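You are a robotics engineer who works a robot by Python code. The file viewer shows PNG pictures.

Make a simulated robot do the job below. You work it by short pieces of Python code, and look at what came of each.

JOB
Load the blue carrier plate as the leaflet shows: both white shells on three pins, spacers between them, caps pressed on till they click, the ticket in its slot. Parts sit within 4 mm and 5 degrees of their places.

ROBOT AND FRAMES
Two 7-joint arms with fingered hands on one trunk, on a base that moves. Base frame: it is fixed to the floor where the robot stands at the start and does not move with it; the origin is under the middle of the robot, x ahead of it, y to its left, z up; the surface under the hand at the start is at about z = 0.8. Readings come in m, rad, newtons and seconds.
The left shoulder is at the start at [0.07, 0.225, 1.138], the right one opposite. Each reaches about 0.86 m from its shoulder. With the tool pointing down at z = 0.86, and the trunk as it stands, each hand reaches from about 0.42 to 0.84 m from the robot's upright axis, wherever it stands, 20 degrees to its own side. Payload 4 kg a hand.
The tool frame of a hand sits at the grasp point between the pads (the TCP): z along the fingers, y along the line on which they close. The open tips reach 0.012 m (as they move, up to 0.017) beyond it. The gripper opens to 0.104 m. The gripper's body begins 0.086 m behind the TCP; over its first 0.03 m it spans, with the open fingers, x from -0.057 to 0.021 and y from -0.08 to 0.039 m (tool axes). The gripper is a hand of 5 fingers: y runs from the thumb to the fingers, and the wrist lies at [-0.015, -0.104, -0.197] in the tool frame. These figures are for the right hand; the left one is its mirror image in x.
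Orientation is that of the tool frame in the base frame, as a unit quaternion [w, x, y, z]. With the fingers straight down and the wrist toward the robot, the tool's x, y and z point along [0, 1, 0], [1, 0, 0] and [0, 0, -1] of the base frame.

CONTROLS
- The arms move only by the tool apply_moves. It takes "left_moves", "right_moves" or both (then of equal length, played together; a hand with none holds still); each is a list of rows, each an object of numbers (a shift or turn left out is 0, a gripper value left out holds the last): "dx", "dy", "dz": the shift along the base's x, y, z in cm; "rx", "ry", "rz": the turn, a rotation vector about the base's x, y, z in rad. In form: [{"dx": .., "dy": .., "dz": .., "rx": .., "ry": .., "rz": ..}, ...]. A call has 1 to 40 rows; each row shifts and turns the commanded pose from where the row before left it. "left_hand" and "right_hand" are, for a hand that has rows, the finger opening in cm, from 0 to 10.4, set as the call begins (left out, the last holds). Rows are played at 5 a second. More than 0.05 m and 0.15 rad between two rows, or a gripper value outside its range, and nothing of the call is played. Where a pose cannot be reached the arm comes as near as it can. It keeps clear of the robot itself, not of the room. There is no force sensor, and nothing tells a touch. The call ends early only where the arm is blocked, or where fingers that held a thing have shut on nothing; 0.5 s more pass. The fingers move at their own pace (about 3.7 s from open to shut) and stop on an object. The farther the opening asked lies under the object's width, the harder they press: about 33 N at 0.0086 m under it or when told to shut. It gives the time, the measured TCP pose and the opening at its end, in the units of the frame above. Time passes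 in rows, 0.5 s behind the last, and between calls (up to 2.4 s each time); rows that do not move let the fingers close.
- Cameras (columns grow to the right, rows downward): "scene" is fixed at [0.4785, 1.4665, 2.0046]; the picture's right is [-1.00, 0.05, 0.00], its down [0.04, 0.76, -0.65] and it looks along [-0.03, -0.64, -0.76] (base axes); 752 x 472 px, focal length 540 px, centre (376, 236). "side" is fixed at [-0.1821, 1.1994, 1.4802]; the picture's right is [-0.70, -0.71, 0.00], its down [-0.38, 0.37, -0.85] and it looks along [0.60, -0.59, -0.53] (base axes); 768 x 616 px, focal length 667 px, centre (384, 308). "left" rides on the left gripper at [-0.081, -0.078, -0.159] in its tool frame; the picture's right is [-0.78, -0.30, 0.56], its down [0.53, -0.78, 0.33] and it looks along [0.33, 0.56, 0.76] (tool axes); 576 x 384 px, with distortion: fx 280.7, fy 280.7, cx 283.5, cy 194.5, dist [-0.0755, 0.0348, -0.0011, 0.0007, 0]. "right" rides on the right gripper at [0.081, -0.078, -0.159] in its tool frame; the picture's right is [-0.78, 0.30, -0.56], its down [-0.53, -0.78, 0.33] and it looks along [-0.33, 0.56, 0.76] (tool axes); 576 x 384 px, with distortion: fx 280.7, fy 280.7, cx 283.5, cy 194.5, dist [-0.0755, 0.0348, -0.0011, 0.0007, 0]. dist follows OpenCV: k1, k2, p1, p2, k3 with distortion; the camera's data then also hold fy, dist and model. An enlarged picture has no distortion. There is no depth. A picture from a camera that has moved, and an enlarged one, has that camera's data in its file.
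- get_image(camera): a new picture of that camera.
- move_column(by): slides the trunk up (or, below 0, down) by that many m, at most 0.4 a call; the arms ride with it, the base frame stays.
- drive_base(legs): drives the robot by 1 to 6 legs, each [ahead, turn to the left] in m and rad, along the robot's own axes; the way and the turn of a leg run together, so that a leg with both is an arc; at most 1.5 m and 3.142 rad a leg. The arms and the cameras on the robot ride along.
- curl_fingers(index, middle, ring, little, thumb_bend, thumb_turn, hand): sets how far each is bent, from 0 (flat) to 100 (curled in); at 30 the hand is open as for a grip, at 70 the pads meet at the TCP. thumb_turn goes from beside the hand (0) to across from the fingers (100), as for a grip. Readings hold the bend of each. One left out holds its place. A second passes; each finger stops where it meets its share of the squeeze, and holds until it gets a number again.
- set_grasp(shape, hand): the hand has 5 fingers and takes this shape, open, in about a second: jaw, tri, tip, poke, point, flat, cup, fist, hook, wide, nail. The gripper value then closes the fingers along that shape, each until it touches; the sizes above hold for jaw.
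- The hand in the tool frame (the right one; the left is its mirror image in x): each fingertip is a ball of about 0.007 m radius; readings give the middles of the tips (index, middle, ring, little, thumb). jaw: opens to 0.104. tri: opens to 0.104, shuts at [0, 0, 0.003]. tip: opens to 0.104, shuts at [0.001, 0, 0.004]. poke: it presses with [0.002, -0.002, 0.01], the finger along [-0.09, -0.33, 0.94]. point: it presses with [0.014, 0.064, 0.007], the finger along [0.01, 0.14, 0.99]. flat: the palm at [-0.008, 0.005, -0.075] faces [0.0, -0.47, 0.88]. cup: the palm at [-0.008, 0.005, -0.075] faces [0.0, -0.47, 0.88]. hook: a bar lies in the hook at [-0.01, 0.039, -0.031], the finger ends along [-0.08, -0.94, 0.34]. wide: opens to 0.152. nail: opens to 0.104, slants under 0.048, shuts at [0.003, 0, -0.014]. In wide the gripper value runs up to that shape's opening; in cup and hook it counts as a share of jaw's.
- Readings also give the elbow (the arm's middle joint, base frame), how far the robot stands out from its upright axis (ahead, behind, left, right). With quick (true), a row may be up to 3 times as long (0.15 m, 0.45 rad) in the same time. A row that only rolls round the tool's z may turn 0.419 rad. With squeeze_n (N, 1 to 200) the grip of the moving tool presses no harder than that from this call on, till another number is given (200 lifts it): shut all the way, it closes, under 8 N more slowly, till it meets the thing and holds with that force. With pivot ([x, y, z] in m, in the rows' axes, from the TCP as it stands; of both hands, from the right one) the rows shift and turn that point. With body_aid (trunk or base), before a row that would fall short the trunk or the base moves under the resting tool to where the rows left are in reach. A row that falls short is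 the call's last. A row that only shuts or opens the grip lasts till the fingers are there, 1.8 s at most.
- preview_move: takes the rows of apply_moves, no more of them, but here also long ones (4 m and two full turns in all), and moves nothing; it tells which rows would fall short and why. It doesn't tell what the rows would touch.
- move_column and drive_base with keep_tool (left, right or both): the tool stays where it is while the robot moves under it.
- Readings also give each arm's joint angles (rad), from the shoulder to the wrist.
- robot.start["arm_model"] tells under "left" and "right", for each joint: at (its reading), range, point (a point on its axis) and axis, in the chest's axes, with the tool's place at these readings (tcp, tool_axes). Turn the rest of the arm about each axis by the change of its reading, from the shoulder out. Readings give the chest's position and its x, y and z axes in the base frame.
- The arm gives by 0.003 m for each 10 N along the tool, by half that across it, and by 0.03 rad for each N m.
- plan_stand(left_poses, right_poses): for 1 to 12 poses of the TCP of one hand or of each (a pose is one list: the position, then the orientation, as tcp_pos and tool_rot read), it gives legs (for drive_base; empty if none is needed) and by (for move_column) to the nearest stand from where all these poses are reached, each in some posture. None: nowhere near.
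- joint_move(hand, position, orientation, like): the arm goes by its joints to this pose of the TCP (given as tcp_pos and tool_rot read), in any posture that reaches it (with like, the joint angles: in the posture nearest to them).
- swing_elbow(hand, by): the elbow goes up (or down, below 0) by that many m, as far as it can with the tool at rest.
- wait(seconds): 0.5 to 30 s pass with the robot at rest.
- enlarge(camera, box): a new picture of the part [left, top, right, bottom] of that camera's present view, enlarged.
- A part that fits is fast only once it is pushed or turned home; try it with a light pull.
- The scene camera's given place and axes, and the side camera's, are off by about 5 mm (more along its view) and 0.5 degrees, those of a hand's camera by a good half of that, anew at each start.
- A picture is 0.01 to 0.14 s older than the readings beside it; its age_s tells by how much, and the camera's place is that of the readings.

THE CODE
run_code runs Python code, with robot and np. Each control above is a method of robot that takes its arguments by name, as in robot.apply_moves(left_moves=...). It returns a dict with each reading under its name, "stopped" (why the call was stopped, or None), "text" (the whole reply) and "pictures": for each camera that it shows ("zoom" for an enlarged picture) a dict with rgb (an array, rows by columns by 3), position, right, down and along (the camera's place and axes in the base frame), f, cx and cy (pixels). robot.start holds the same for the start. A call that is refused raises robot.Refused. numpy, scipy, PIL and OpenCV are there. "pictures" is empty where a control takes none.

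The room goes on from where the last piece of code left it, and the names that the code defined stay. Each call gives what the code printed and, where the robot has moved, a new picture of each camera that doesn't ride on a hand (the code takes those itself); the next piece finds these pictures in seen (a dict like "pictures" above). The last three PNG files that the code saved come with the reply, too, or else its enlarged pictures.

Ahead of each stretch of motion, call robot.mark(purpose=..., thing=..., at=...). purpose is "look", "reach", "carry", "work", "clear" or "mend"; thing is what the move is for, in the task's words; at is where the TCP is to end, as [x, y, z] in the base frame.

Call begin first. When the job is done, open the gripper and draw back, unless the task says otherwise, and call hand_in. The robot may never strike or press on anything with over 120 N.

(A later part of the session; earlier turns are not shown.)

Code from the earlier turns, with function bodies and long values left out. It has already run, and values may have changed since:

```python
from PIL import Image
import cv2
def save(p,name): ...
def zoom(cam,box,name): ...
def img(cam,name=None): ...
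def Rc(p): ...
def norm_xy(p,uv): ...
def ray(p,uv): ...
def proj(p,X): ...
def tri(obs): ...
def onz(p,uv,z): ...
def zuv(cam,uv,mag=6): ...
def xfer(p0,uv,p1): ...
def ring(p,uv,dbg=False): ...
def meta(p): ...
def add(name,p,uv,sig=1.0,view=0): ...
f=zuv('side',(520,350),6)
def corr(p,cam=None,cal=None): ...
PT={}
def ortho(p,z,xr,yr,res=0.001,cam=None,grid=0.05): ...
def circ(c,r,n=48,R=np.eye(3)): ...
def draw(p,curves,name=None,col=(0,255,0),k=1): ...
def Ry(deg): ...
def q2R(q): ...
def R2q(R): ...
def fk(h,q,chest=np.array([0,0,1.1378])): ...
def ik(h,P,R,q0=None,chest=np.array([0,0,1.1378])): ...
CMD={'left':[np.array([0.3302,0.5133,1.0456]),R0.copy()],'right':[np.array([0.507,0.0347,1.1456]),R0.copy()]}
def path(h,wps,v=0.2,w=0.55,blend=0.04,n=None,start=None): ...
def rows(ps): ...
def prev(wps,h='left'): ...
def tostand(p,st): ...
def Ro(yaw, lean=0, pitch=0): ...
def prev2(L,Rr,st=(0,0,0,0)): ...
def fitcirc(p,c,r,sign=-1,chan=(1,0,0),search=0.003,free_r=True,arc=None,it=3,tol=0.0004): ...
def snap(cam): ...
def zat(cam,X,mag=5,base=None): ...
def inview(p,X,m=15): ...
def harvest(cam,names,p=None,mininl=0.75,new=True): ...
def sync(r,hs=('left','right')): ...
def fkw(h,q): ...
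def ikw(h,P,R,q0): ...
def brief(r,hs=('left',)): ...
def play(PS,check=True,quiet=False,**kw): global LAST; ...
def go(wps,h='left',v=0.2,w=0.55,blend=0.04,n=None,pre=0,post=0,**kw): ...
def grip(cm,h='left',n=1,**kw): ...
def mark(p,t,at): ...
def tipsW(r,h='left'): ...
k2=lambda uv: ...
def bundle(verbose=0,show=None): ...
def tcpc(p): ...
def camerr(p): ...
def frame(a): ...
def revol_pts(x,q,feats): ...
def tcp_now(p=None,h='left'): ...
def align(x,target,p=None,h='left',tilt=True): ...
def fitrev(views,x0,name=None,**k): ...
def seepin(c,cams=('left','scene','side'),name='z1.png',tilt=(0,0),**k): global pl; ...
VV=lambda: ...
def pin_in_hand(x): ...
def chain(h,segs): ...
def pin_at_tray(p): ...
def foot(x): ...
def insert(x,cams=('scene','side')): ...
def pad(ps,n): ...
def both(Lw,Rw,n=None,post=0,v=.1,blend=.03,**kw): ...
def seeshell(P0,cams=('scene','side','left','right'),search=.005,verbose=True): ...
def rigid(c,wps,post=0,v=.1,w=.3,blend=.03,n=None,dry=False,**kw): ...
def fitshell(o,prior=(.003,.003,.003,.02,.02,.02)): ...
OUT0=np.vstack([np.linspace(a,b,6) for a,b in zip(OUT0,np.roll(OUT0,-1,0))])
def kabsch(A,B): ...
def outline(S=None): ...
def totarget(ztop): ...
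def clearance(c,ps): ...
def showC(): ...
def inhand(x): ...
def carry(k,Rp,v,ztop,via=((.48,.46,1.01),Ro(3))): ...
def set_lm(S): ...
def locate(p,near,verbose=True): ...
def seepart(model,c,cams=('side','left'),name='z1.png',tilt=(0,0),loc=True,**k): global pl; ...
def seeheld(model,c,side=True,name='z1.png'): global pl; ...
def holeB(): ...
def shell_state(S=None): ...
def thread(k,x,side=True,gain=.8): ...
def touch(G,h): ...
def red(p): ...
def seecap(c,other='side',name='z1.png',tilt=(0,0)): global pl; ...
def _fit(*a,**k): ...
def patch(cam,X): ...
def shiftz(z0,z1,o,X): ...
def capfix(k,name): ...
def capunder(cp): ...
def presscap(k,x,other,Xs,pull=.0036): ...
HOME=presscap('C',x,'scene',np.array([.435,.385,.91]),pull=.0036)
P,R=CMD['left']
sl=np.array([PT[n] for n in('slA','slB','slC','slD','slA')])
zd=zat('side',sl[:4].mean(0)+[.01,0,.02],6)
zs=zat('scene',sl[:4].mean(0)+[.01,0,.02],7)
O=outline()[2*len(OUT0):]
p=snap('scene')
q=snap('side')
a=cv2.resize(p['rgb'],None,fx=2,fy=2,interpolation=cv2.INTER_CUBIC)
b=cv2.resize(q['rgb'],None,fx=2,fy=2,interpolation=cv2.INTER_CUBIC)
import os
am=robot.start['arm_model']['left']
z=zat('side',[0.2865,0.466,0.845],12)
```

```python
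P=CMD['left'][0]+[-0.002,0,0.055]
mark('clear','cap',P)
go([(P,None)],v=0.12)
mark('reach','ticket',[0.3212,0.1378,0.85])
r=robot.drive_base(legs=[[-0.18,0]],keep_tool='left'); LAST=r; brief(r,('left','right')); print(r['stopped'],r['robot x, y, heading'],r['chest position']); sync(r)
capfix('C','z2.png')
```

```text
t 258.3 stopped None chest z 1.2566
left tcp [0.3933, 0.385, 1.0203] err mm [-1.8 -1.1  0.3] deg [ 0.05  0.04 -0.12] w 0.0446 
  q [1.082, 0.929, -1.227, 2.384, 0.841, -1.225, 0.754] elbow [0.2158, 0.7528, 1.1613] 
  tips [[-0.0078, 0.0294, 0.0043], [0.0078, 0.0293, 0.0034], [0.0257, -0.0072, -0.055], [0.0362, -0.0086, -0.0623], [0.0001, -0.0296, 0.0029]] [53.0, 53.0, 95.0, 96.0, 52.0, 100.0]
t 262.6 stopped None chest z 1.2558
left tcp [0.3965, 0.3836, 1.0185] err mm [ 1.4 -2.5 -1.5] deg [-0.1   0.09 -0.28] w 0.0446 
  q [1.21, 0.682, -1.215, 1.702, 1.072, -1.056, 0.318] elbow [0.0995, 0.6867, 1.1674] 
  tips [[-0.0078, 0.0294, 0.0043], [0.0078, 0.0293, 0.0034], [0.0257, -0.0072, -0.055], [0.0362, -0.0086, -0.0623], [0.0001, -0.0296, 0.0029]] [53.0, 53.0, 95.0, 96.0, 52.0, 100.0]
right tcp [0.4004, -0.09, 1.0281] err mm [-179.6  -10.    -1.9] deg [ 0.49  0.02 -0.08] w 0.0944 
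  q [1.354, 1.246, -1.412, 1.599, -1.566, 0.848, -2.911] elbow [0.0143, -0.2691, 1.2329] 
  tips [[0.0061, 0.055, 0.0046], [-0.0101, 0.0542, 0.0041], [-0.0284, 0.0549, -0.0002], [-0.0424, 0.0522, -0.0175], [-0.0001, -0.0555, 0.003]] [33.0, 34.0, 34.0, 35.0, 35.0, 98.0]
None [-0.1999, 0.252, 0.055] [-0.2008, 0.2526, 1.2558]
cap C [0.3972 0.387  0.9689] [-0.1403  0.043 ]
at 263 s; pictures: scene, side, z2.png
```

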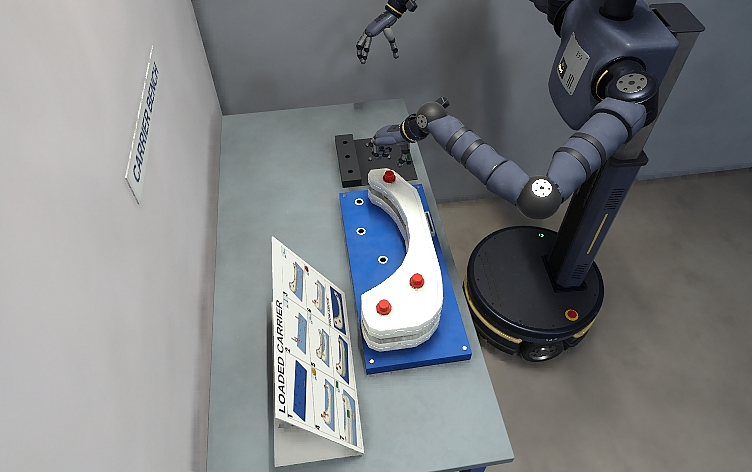

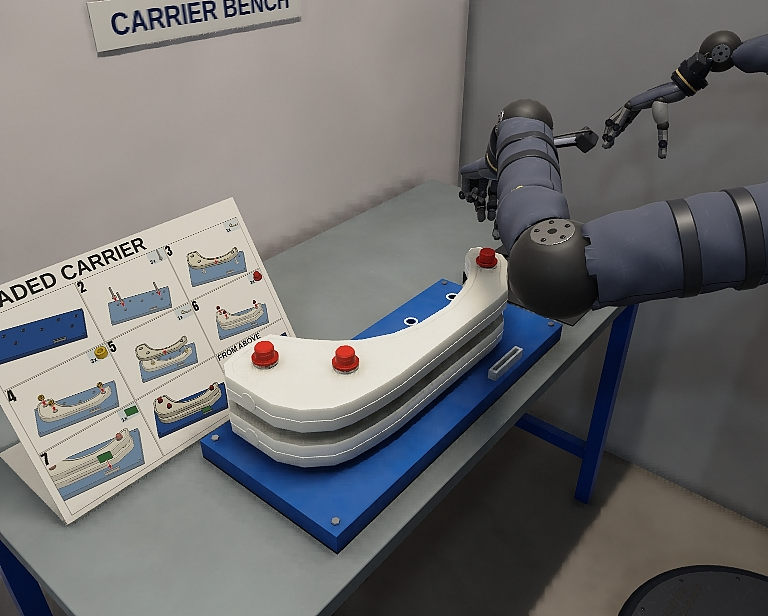

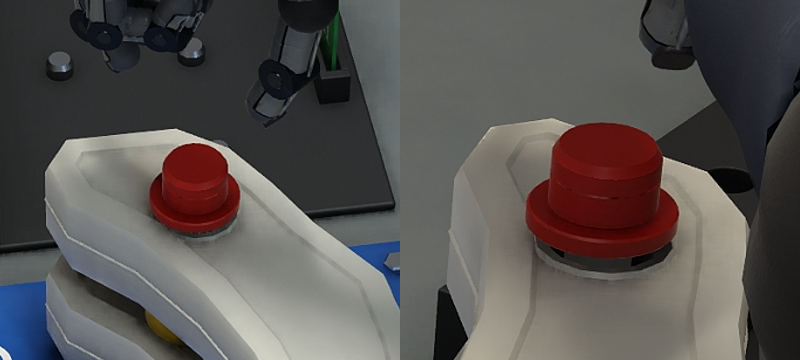

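```python
r=robot.curl_fingers(index=42,middle=42,thumb_bend=77,hand='left'); LAST=r; brief(r,('left',))
print(r['text'][:600])
z=zat('scene',CMD['left'][0]+[0,0,0.04],6); save(z,'a.png')
pl=snap('left'); save(pl,'l.png')
```

```text
t 263.7 stopped None chest z 1.2558
left tcp [0.3963, 0.3836, 1.0186] err mm [-0.2  0.   0.1] deg [0. 0. 0.] w 0.0251 
  q [1.208, 0.682, -1.215, 1.702, 1.072, -1.058, 0.318] elbow [0.0995, 0.6867, 1.1674] 
  tips [[-0.0065, 0.0427, 0.0036], [0.0106, 0.0443, 0.0049], [0.0257, -0.0072, -0.055], [0.0362, -0.0086, -0.0623], [-0.0055, 0.0037, -0.0006]] [42.0, 42.0, 95.0, 96.0, 77.0, 100.0]
time: 263.7
left_tcp_pos: [0.3963, 0.3836, 1.0186]
left_tool_rot: [0.019, 0.888, 0.459, 0.026]
left_gripper_width: 0.0251
left_shape: fingers
left_bend: [42.0, 42.0, 95.0, 96.0, 77.0, 100.0]
left_fingertips: [[-0.0065, 0.0427, 0.0036], [0.0106, 0.0443, 0.0049], [0.0257, -0.0072, -0.055], [0.0362, -0.0086, -0.0623], [-0.0055, 0.0037, -0.0006]]
left_joint angles: [1.208, 0.682, -1.215, 1.702, 1.072, -1.058, 0.318]
left_elbow: [0.0995, 0.6867, 1.1674]
right_tcp_pos: [0.4002, -0.0901, 1.0282]
right_tool_rot: [-0.084, 0.626, 0.773, 0.07]
right_gripper_width: 0.0944
right_shape: jaw
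right_bend: [33.
at 264 s; pictures: scene, side, a.png, l.png
```

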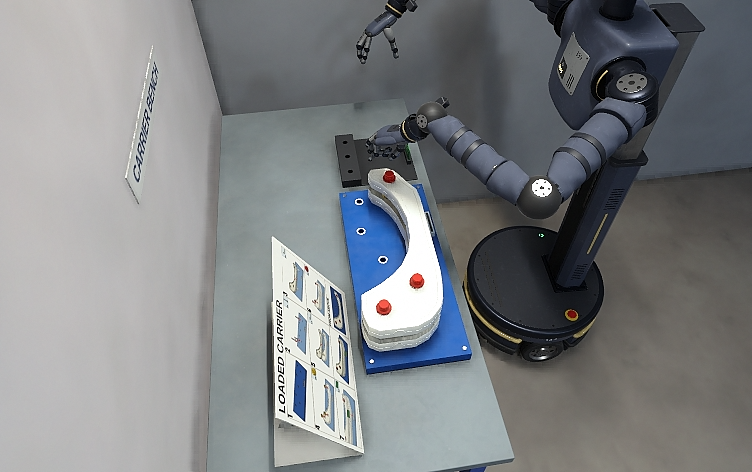

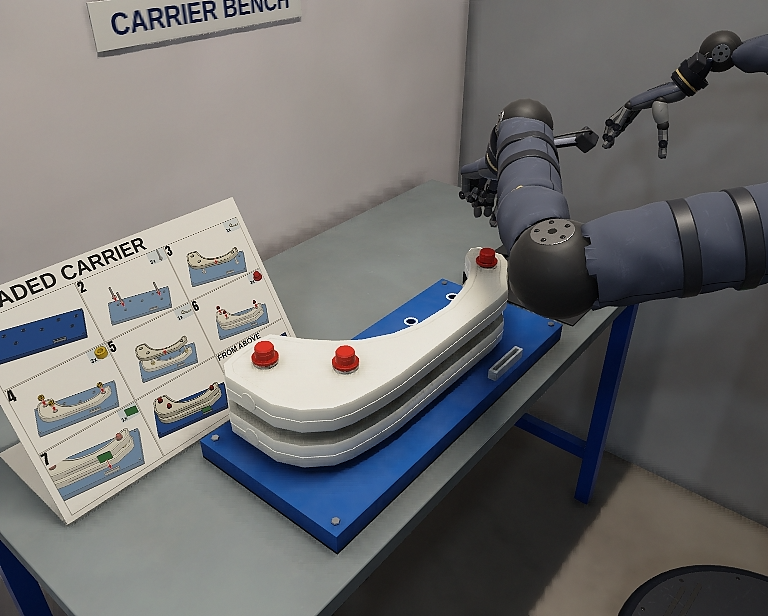

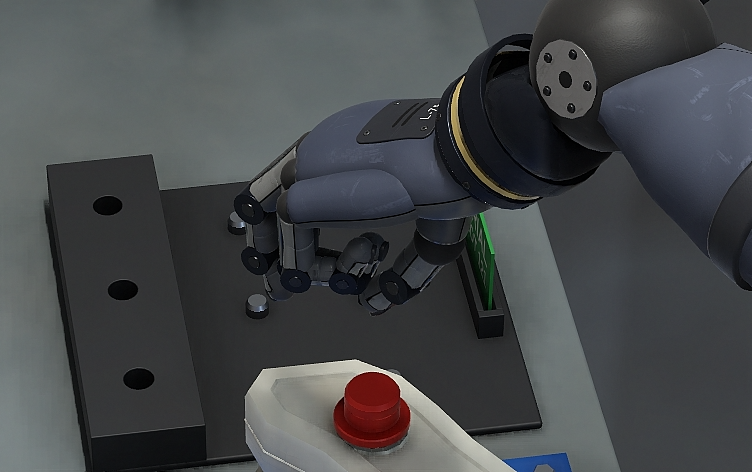

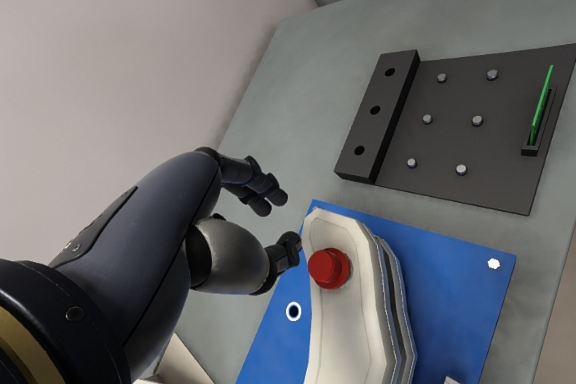

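```python
P0,R0h=CMD['left']
def onplane(p,uv,P,n):
    o,d=ray(corr(p),uv); return o+d*((P-o)@n)/(d@n)
for nm,uv,x in [('midPIP',(246,207),0.019),('midDIP',(252,262),0.018),('midMCP',(305,148),0.015),('litPIP',(295,281),0.05),('thumbIP',(393,288),0.005)]:
    X=onplane(z,uv,P0+R0h[:,0]*x,R0h[:,0]); print(nm,R0h.T@(X-P0))
zl=zuv('left',(255,205),3.5); 
draw(zl,[t for t in tipsW(LAST)],'l.png',k=2)
zs=zat('side',CMD['left'][0]+[0.02,0,0.03],8); draw(zs,[t for t in tipsW(LAST)],'b.png');
z2=zat('scene',CMD['left'][0]+[0.015,0,0.03],12); draw(z2,[t for t in tipsW(LAST)],'a.png');
```

```text
midPIP [ 0.019   0.0595 -0.0389]
midDIP [ 0.018   0.0551 -0.0081]
midMCP [ 0.015   0.0342 -0.0825]
litPIP [ 0.05    0.0141 -0.0421]
thumbIP [ 0.005  -0.0108 -0.0185]
at 264 s; pictures: l.png, b.png, a.png
```

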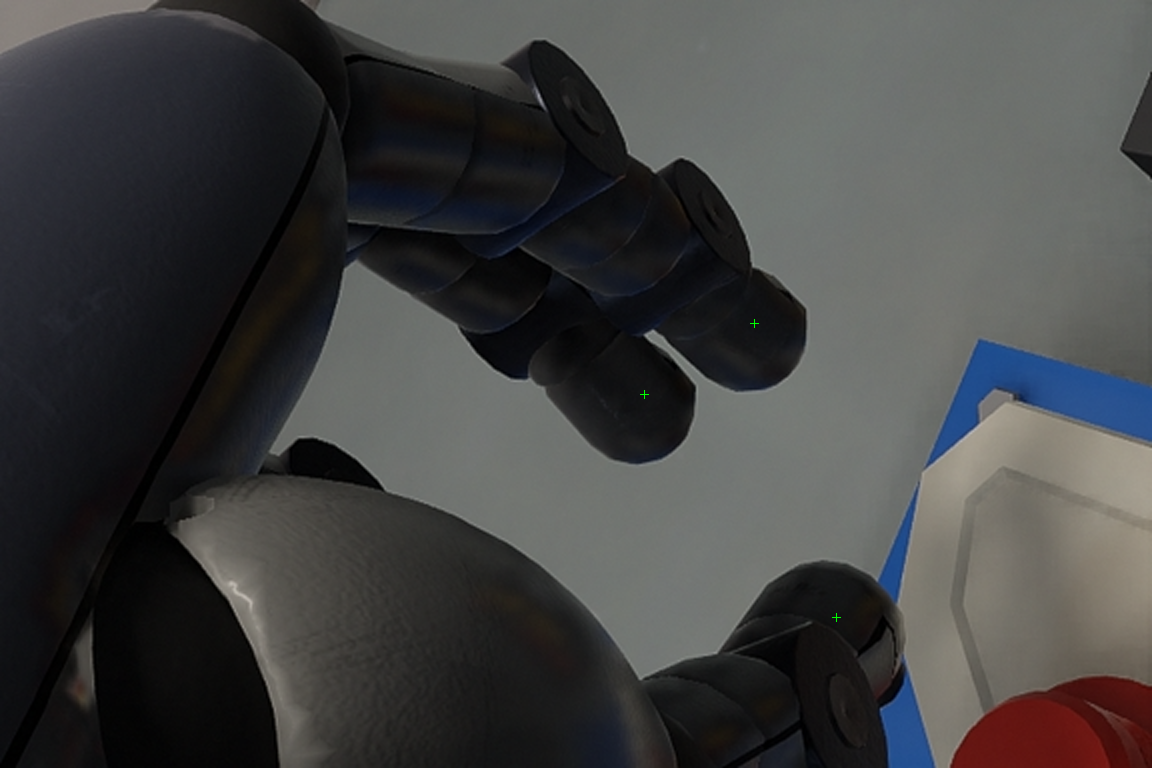

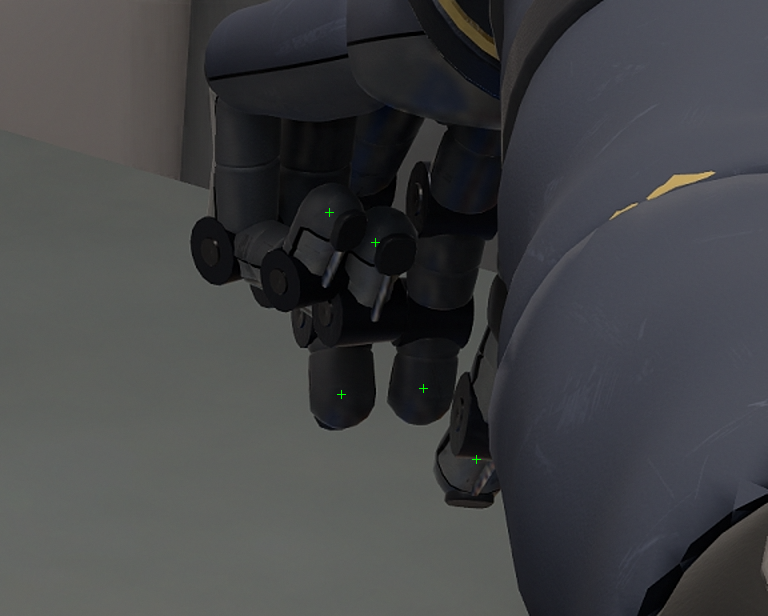

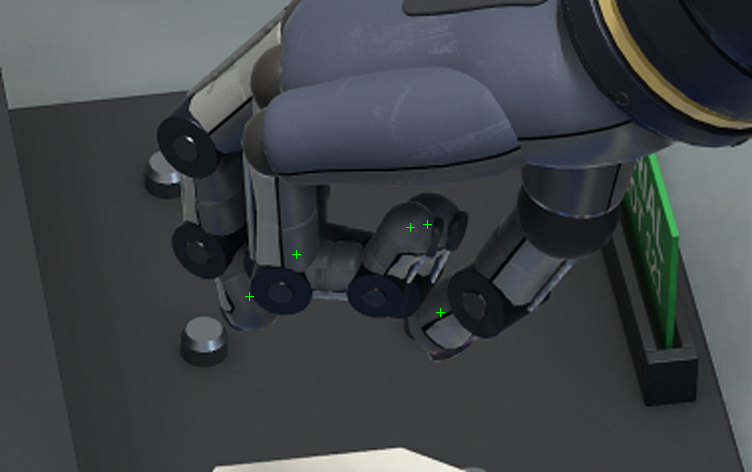

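```python
r=robot.curl_fingers(thumb_bend=82,hand='left'); LAST=r; brief(r,('left',))
```

```text
t 264.5 stopped None chest z 1.2558
left tcp [0.3963, 0.3836, 1.0186] err mm [-0.2  0.   0.1] deg [0. 0. 0.] w 0.0169 
  q [1.208, 0.682, -1.215, 1.702, 1.072, -1.058, 0.318] elbow [0.0995, 0.6867, 1.1674] 
  tips [[-0.0065, 0.0427, 0.0036], [0.0106, 0.0443, 0.0049], [0.0257, -0.0072, -0.055], [0.0362, -0.0086, -0.0623], [-0.0054, 0.0139, -0.0084]] [42.0, 42.0, 95.0, 96.0, 82.0, 100.0]
at 265 s; pictures: scene, side
```

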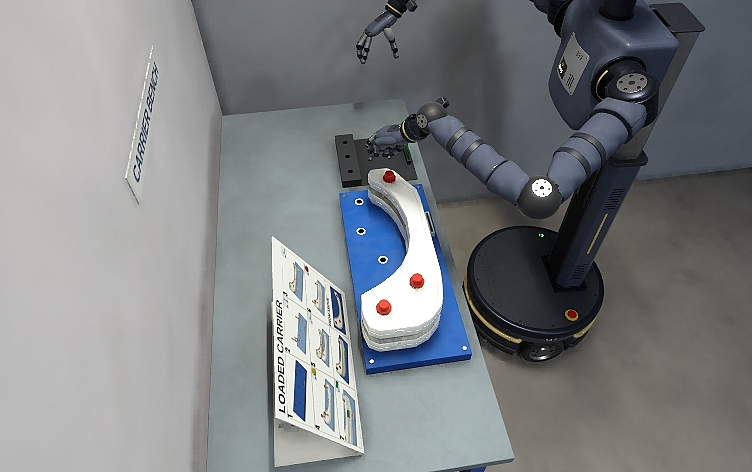

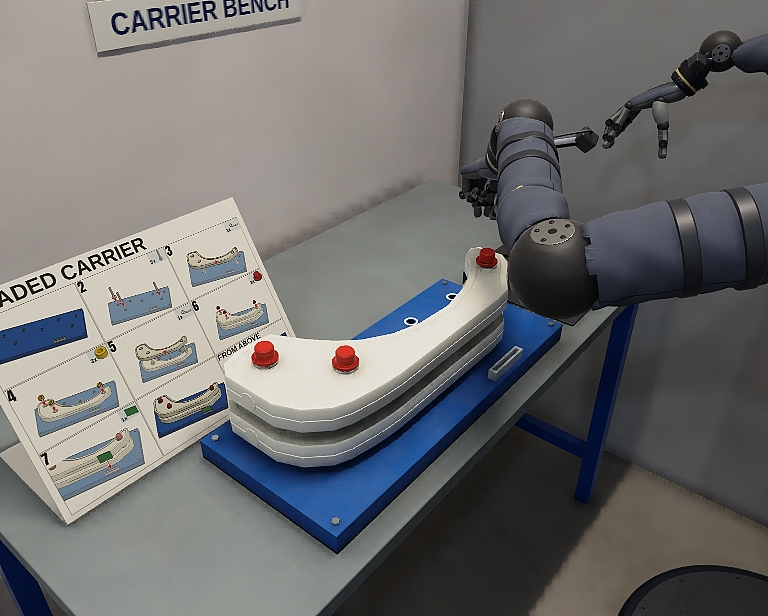

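```python
r=robot.curl_fingers(index=45,middle=45,thumb_bend=80,hand='left'); LAST=r; brief(r,('left',))
```

```text
t 265.4 stopped None chest z 1.2558
left tcp [0.3963, 0.3836, 1.0186] err mm [-0.2  0.   0.1] deg [0. 0. 0.] w 0.0154 
  q [1.208, 0.682, -1.215, 1.702, 1.072, -1.058, 0.318] elbow [0.0995, 0.6867, 1.1674] 
  tips [[-0.0059, 0.0388, 0.0031], [0.0109, 0.0398, 0.0044], [0.0257, -0.0072, -0.055], [0.0362, -0.0086, -0.0623], [-0.0061, 0.01, -0.0056]] [45.0, 45.0, 95.0, 96.0, 80.0, 100.0]
at 265 s; pictures: scene, side
```

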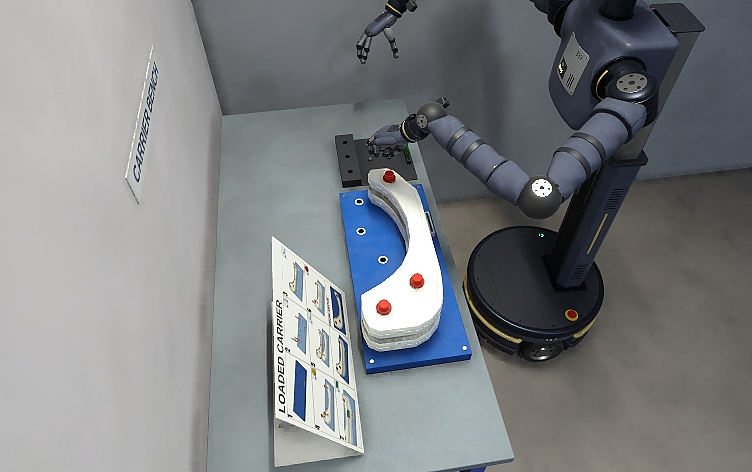

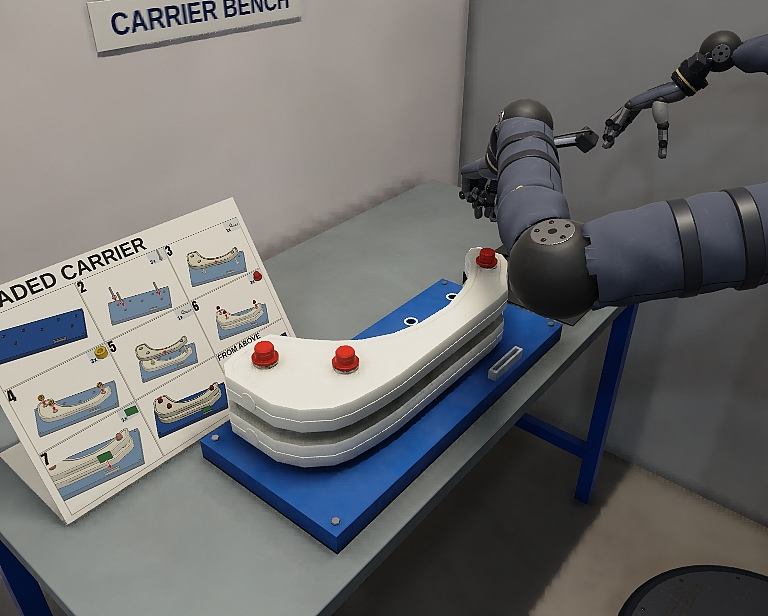

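```python
RT=Ro(6,0,-31); CT=np.array([-0.0058,0.0178,-0.0007])
NT=np.array([np.cos(np.radians(6)),np.sin(np.radians(6)),0]); UT=np.array([-NT[1],NT[0],0])
TK=np.array([0.3212,0.1378,0.848])
Pg=TK-RT@CT; Ppre=Pg-0.004*NT+[0,0,0.024]
mark('reach','ticket',Pg)
go([(np.array([0.32,0.17,0.985]),Ro(0,0,-25)),(Ppre,RT)],v=0.2,blend=0.08,squeeze_n=7)
pl=snap('left'); save(pl,'l.png'); camerr(pl)
T=tipsW(LAST); print('tips rel ticket (n,u,z) mm',np.round(np.c_[(T-TK)@NT,(T-TK)@UT,T[:,2]-TK[2]]*1000,1))
za=zat('scene',TK+[0,0,0.015],10); zb=zat('side',TK+[0,0,0.015],8)
draw(za,[T[0],T[1],T[4]],'a.png'); draw(zb,[T[0],T[1],T[4]],'b.png');
```

```text
t 268.2 stopped None chest z 1.256
left tcp [0.3017, 0.1419, 0.8619] err mm [-0.1  0.3 -0.3] deg [0.08 0.02 0.08] w 0.0154 
  q [0.74, -0.084, -1.62, 1.428, -0.438, -1.59, 1.662] elbow [0.0786, 0.4447, 1.0148] 
  tips [[-0.0059, 0.0388, 0.0031], [0.0109, 0.0398, 0.0044], [0.0257, -0.0072, -0.055], [0.0362, -0.0086, -0.0623], [-0.0061, 0.01, -0.0056]] [45.0, 45.0, 95.0, 96.0, 80.0, 100.0]
cam tcp [0.3017 0.1418 0.862 ] err mm [-0.1  0.2 -0.3] deg [ 0.02 -0.02  0.11]
tips rel ticket (n,u,z) mm [[ 15.9   0.2  31.2]
 [ 17.4  17.   30.6]
 [-53.5  31.7  57.4]
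 [-58.5  42.2  62.9]
 [-13.3   0.   23.8]]
at 268 s; pictures: scene, side, l.png, a.png, b.png
```

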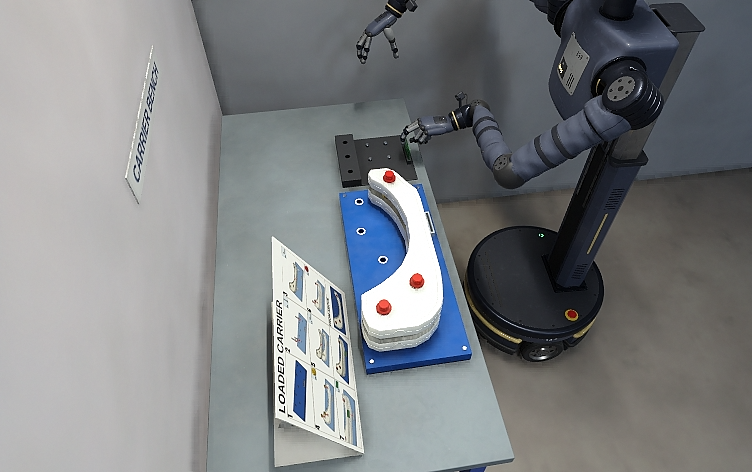

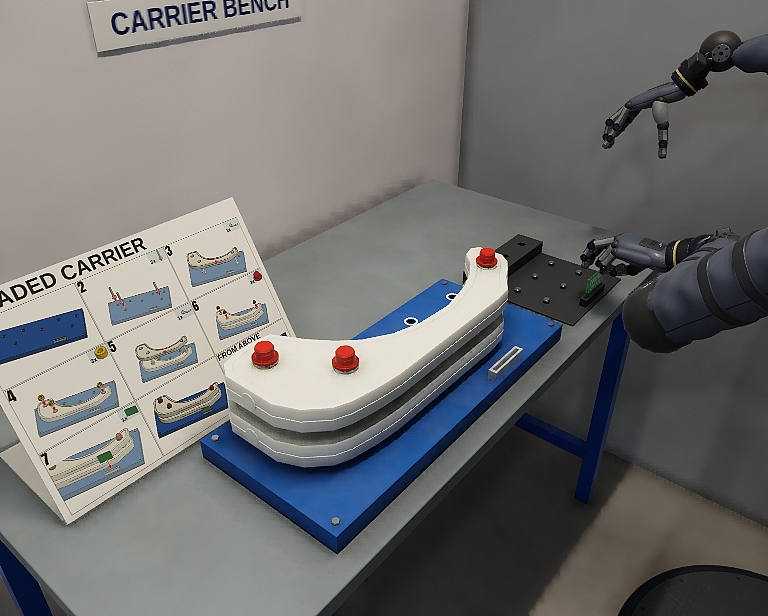

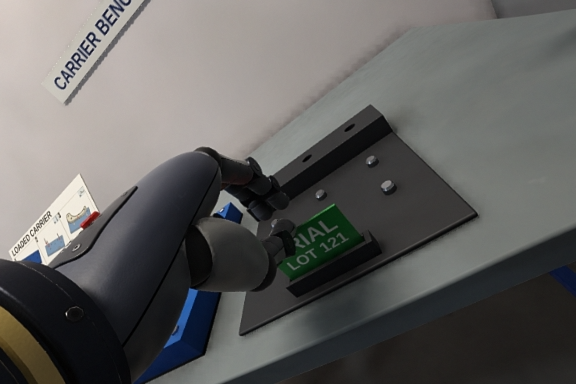

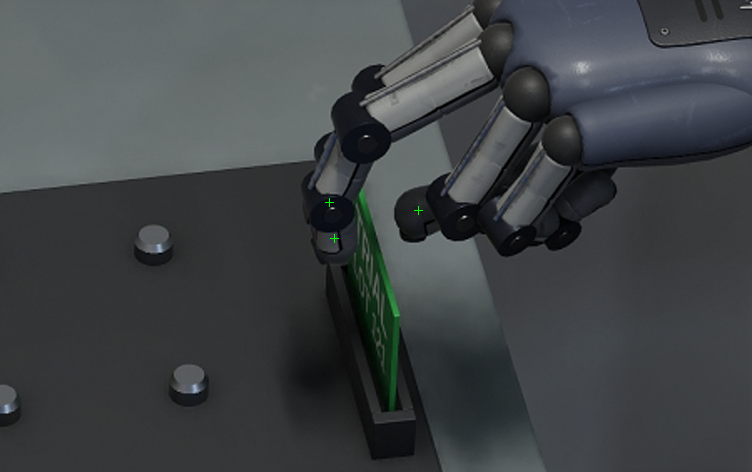

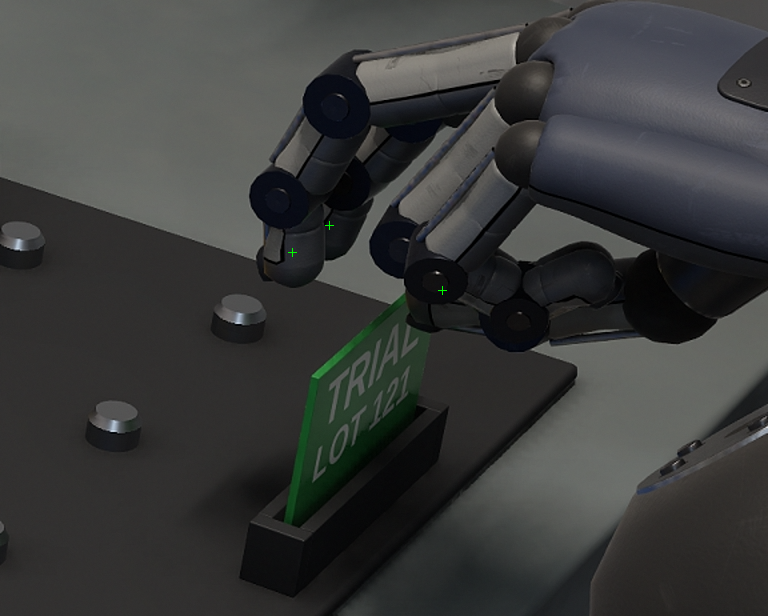

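```python
def rel(X,O=TK): X=np.atleast_2d(X); return np.round(np.c_[(X-O)@NT,(X-O)@UT,X[:,2]-O[2]]*1000,1).squeeze()
for nm,a,b in [('tk1',(396,317),(316,376)),('midPIP',(366,144),(335,106)),('midDIP',(333,216),(278,200)),('ringPIP',(463,222),(398,247)),('litPIP',(517,240),(437,280)),('litDIP',(565,234),(518,321))]:
    X,e=tri([(corr(za),a),(corr(zb),b)]); print(nm,rel(X),e*1000)
def tkt(C,R=np.eye(3),w=0.070,top=0.011,bot=-0.043,t=0.0022):
    out=[]
    for s in(-1,1):
        out.append(np.array([C+R@(s*t/2*NT+a*w/2*UT+np.array([0,0,b])) for a,b in[(1,top),(-1,top),(-1,bot),(1,bot),(1,top)]]))
    return out
zl=zuv('left',(315,240),3.5); draw(zl,tkt(TK)[:1]+[T[0],T[1],T[4]],'l.png',k=2,col=(255,0,255))
za=zat('scene',TK,14); zb=zat('side',TK+[0,0,-0.01],12)
draw(za,tkt(TK)[1:],'a.png',col=(255,0,255)); draw(zb,tkt(TK)[:1],'b.png',col=(255,0,255));
```

```text
tk1 [ 0.1 34.6 11. ] [0.2636 0.2636]
midPIP [10.6 25.2 74.1] [0.0167 0.0167]
midDIP [19.9 25.1 46.7] [0.0795 0.0795]
ringPIP [-16.9  44.7  55.5] [0.2189 0.2189]
litPIP [-31.2  57.4  57.3] [0.0311 0.0311]
litDIP [-48.3  49.4  50. ] [0.5946 0.5946]
at 268 s; pictures: l.png, a.png, b.png
```

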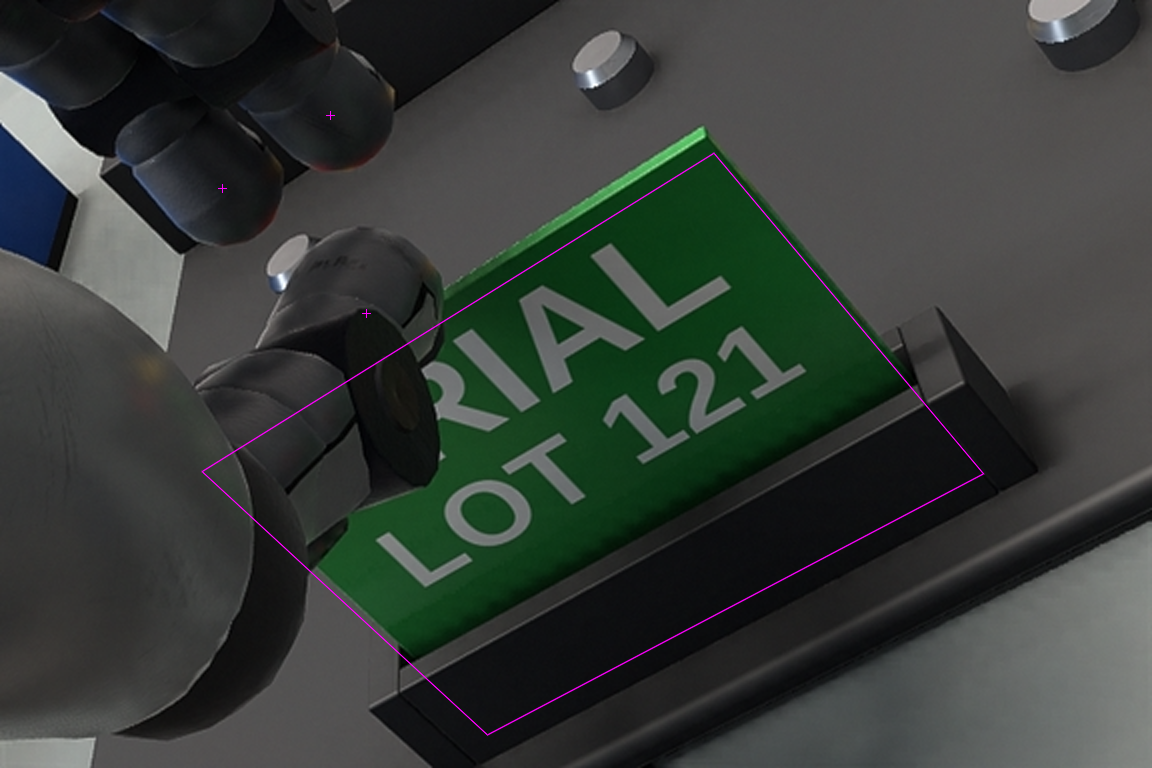

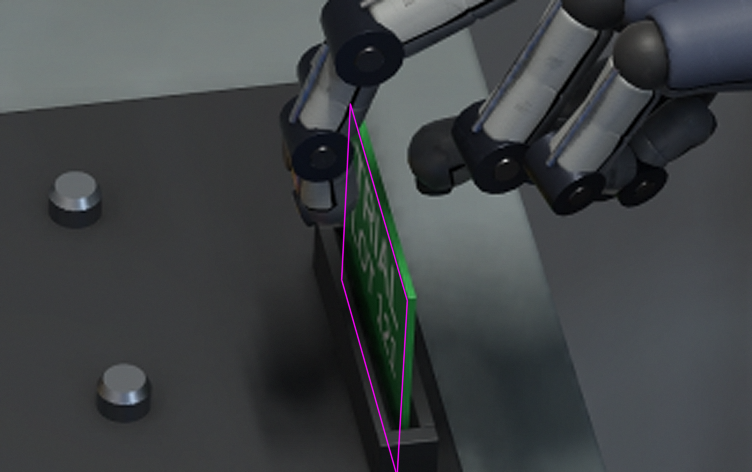

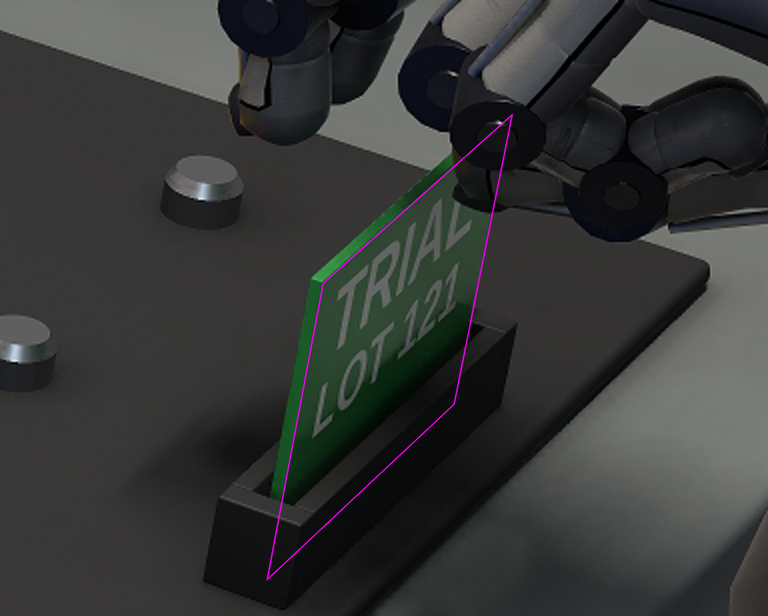

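```python
Pg=TK-RT@CT+[0,0,0.001]
go([(Pg-0.003*NT+[0,0,0.006],None),(Pg,None)],v=0.05,blend=0.004)
pl=snap('left'); camerr(pl)
T=tipsW(LAST); print(rel(T[[0,1,4]]))
def look(C,ms=14,md=12,R=np.eye(3)):
    global za,zb,zl,T
    T=tipsW(LAST); m=[T[0],T[1],T[4]]
    zl=zuv('left',(305,228),3.5); draw(zl,m,'l.png',k=2,col=(255,0,255))
    za=zat('scene',C+[0,0,-0.01],ms); zb=zat('side',C+[0,0,-0.015],md)
    draw(za,tkt(C,R)[1:]+m,'a.png',col=(255,0,255),k=2); draw(zb,tkt(C,R)[:1]+m,'b.png',col=(255,0,255),k=2)
look(TK)
```

```text
t 269.2 stopped None chest z 1.256
left tcp [0.3037, 0.1434, 0.8383] err mm [-2.1  1.4 -0.9] deg [ 0.14 -0.04  0.18] w 0.0154 
  q [0.717, -0.093, -1.63, 1.356, -0.459, -1.539, 1.698] elbow [0.0747, 0.4395, 1.0119] 
  tips [[-0.0059, 0.0388, 0.0031], [0.0109, 0.0398, 0.0044], [0.0257, -0.0072, -0.055], [0.0362, -0.0086, -0.0623], [-0.0061, 0.01, -0.0056]] [45.0, 45.0, 95.0, 96.0, 80.0, 100.0]
cam tcp [0.3044 0.1428 0.8394] err mm [-1.4  0.8  0.2] deg [0.05 0.01 0.12]
[[ 18.    1.6   7.6]
 [ 19.5  18.4   7.1]
 [-11.1   1.3   0.2]]
at 269 s; pictures: scene, side, l.png, a.png, b.png
```

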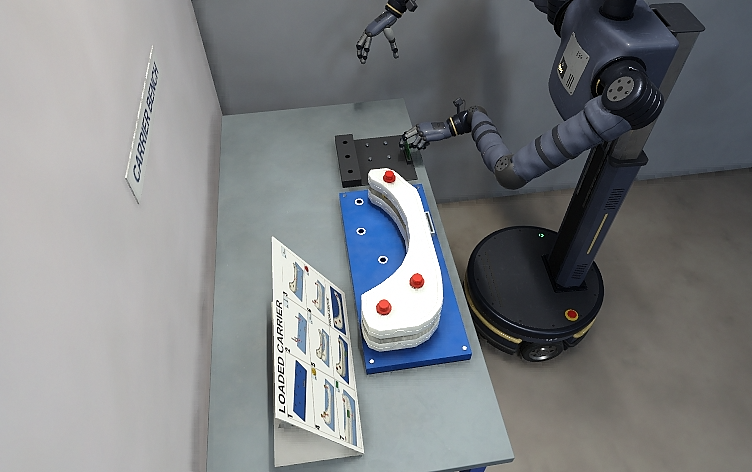

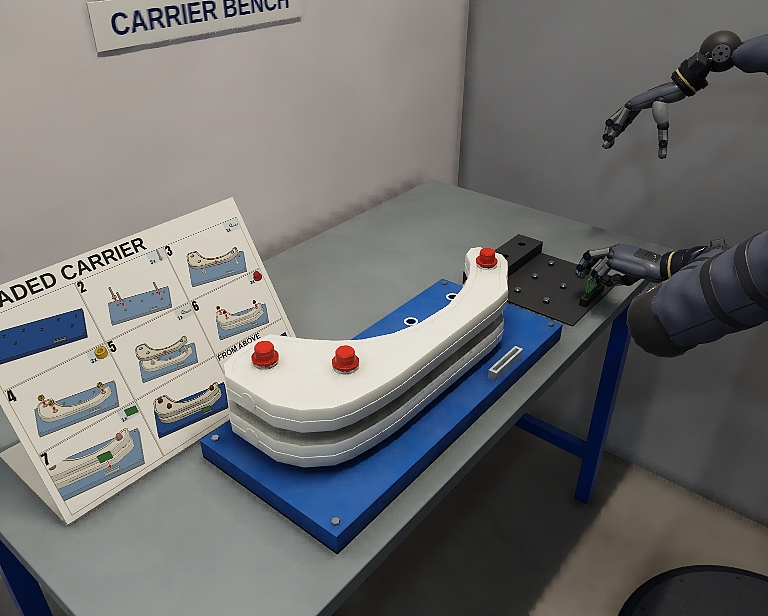

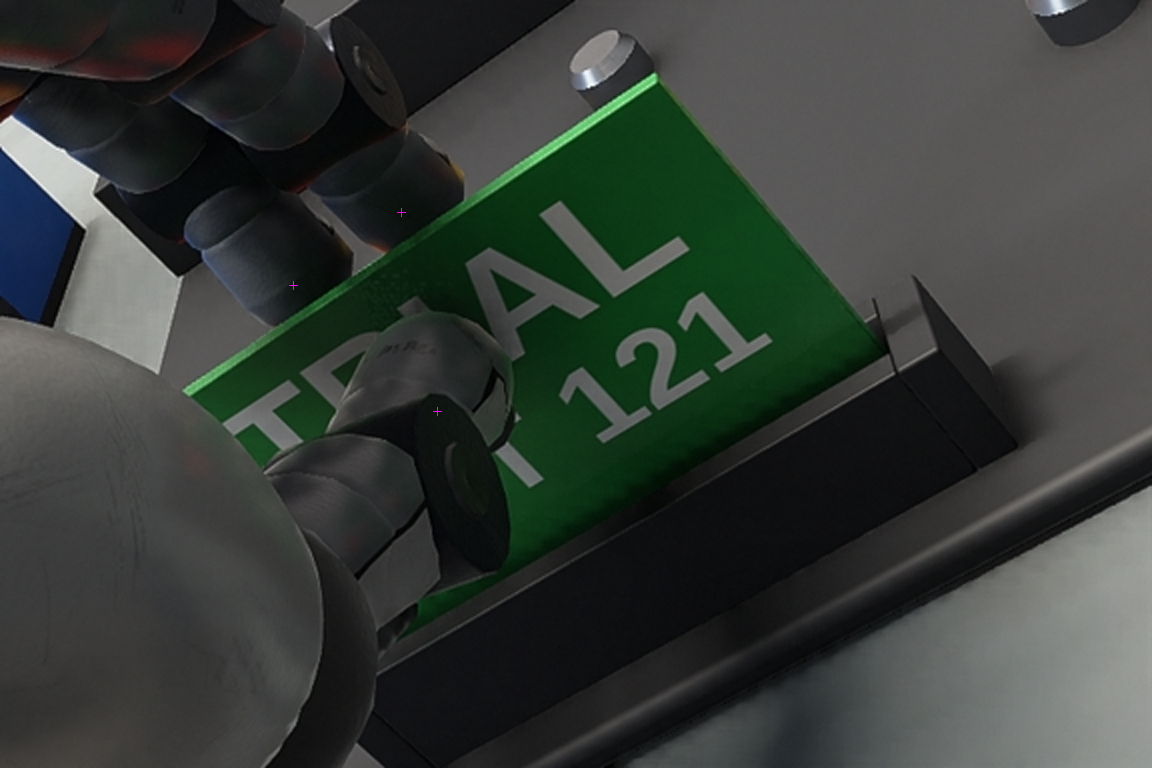

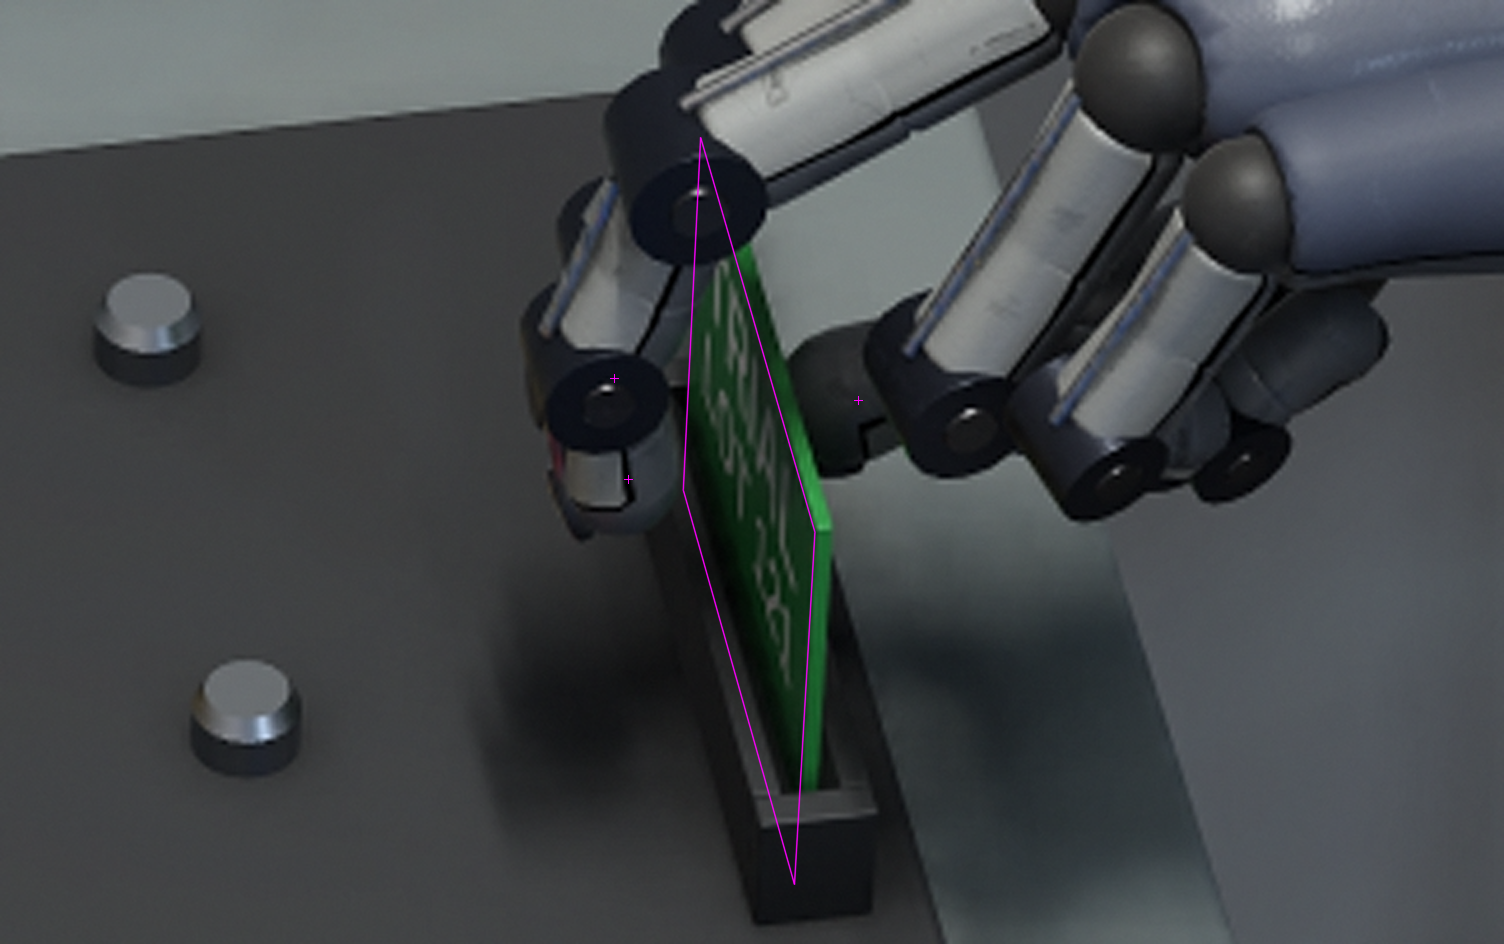

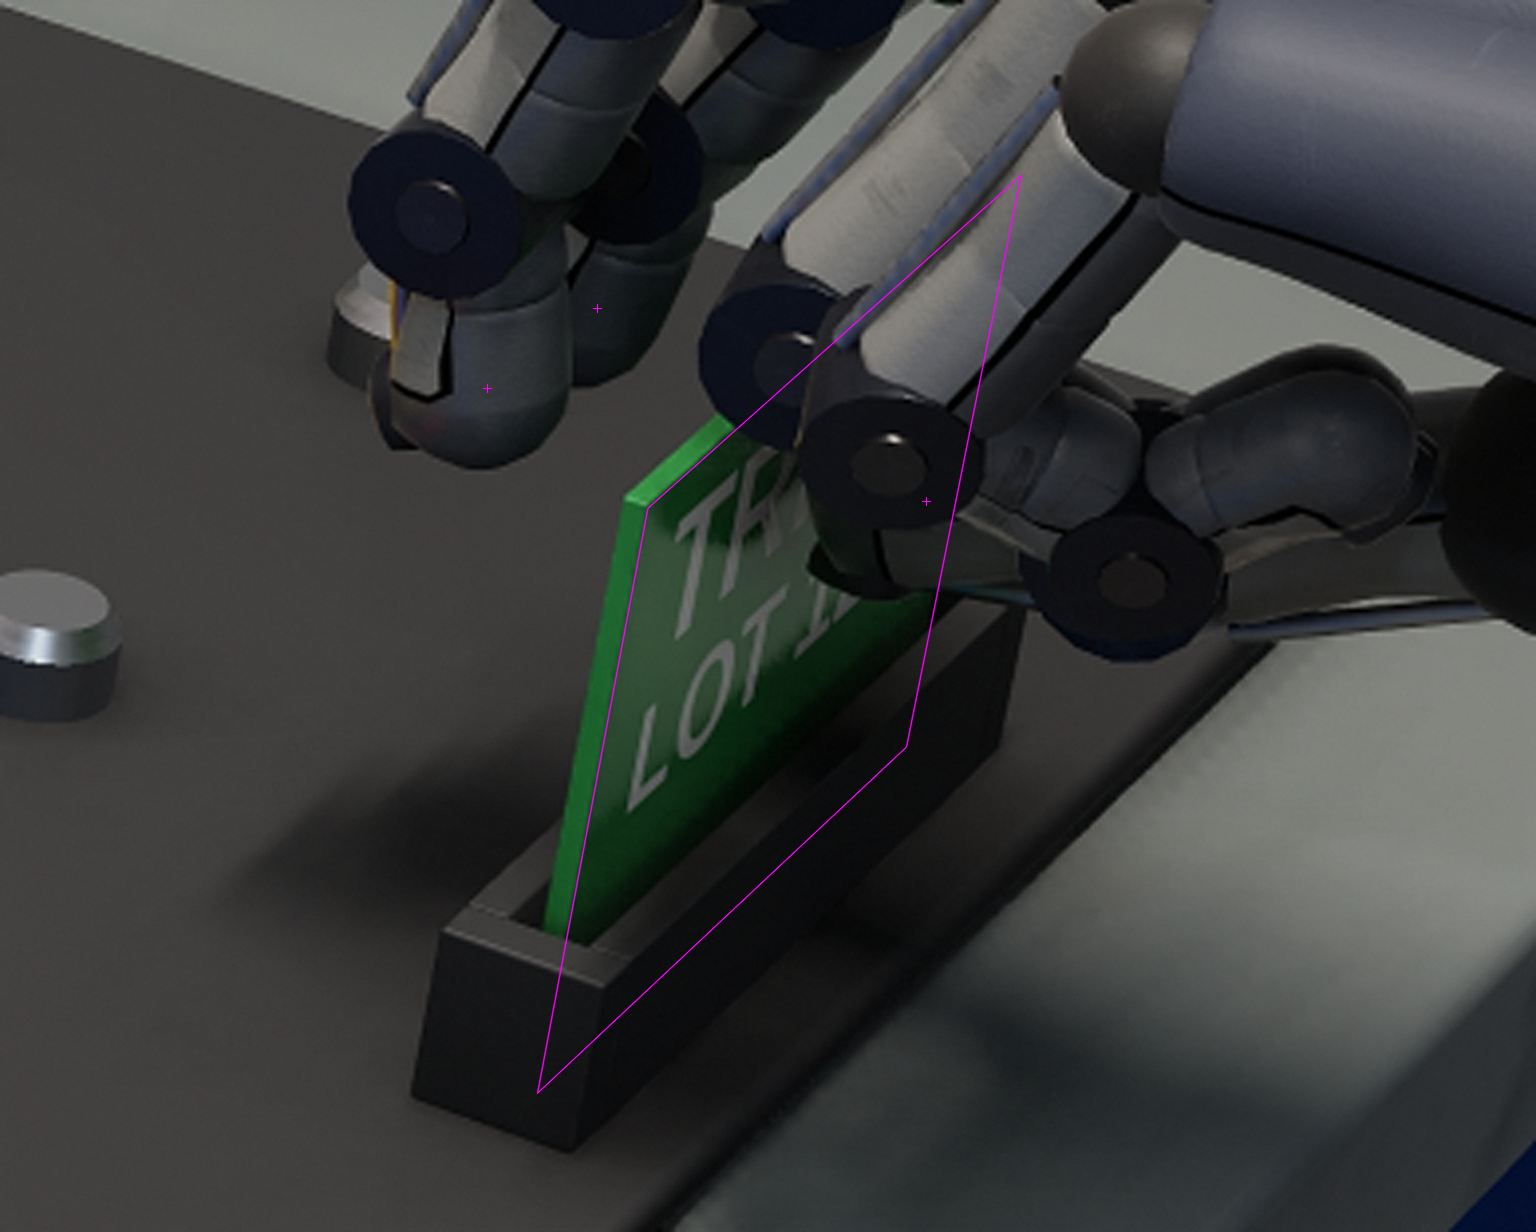

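```python
r=robot.curl_fingers(index=60,middle=57.5,hand='left'); LAST=r; brief(r,('left',))
print(rel(tipsW(LAST)[[0,1,4]]))
look(TK)
```

```text
t 270.6 stopped None chest z 1.256
left tcp [0.3036, 0.1433, 0.8387] err mm [-2.2  1.3 -0.5] deg [0.08 0.02 0.08] w 0.0062 
  q [0.717, -0.093, -1.628, 1.356, -0.459, -1.539, 1.698] elbow [0.071, 0.4405, 1.0088] 
  tips [[-0.0071, 0.0286, 0.0039], [0.0107, 0.0275, 0.0039], [0.0257, -0.0072, -0.055], [0.0362, -0.0086, -0.0623], [-0.0061, 0.01, -0.0056]] [53.0, 54.0, 95.0, 96.0, 81.0, 100.0]
[[  9.6   0.2   2.1]
 [  8.6  18.    1.5]
 [-11.2   1.2   0.6]]
at 271 s; pictures: scene, side, l.png, a.png, b.png
```

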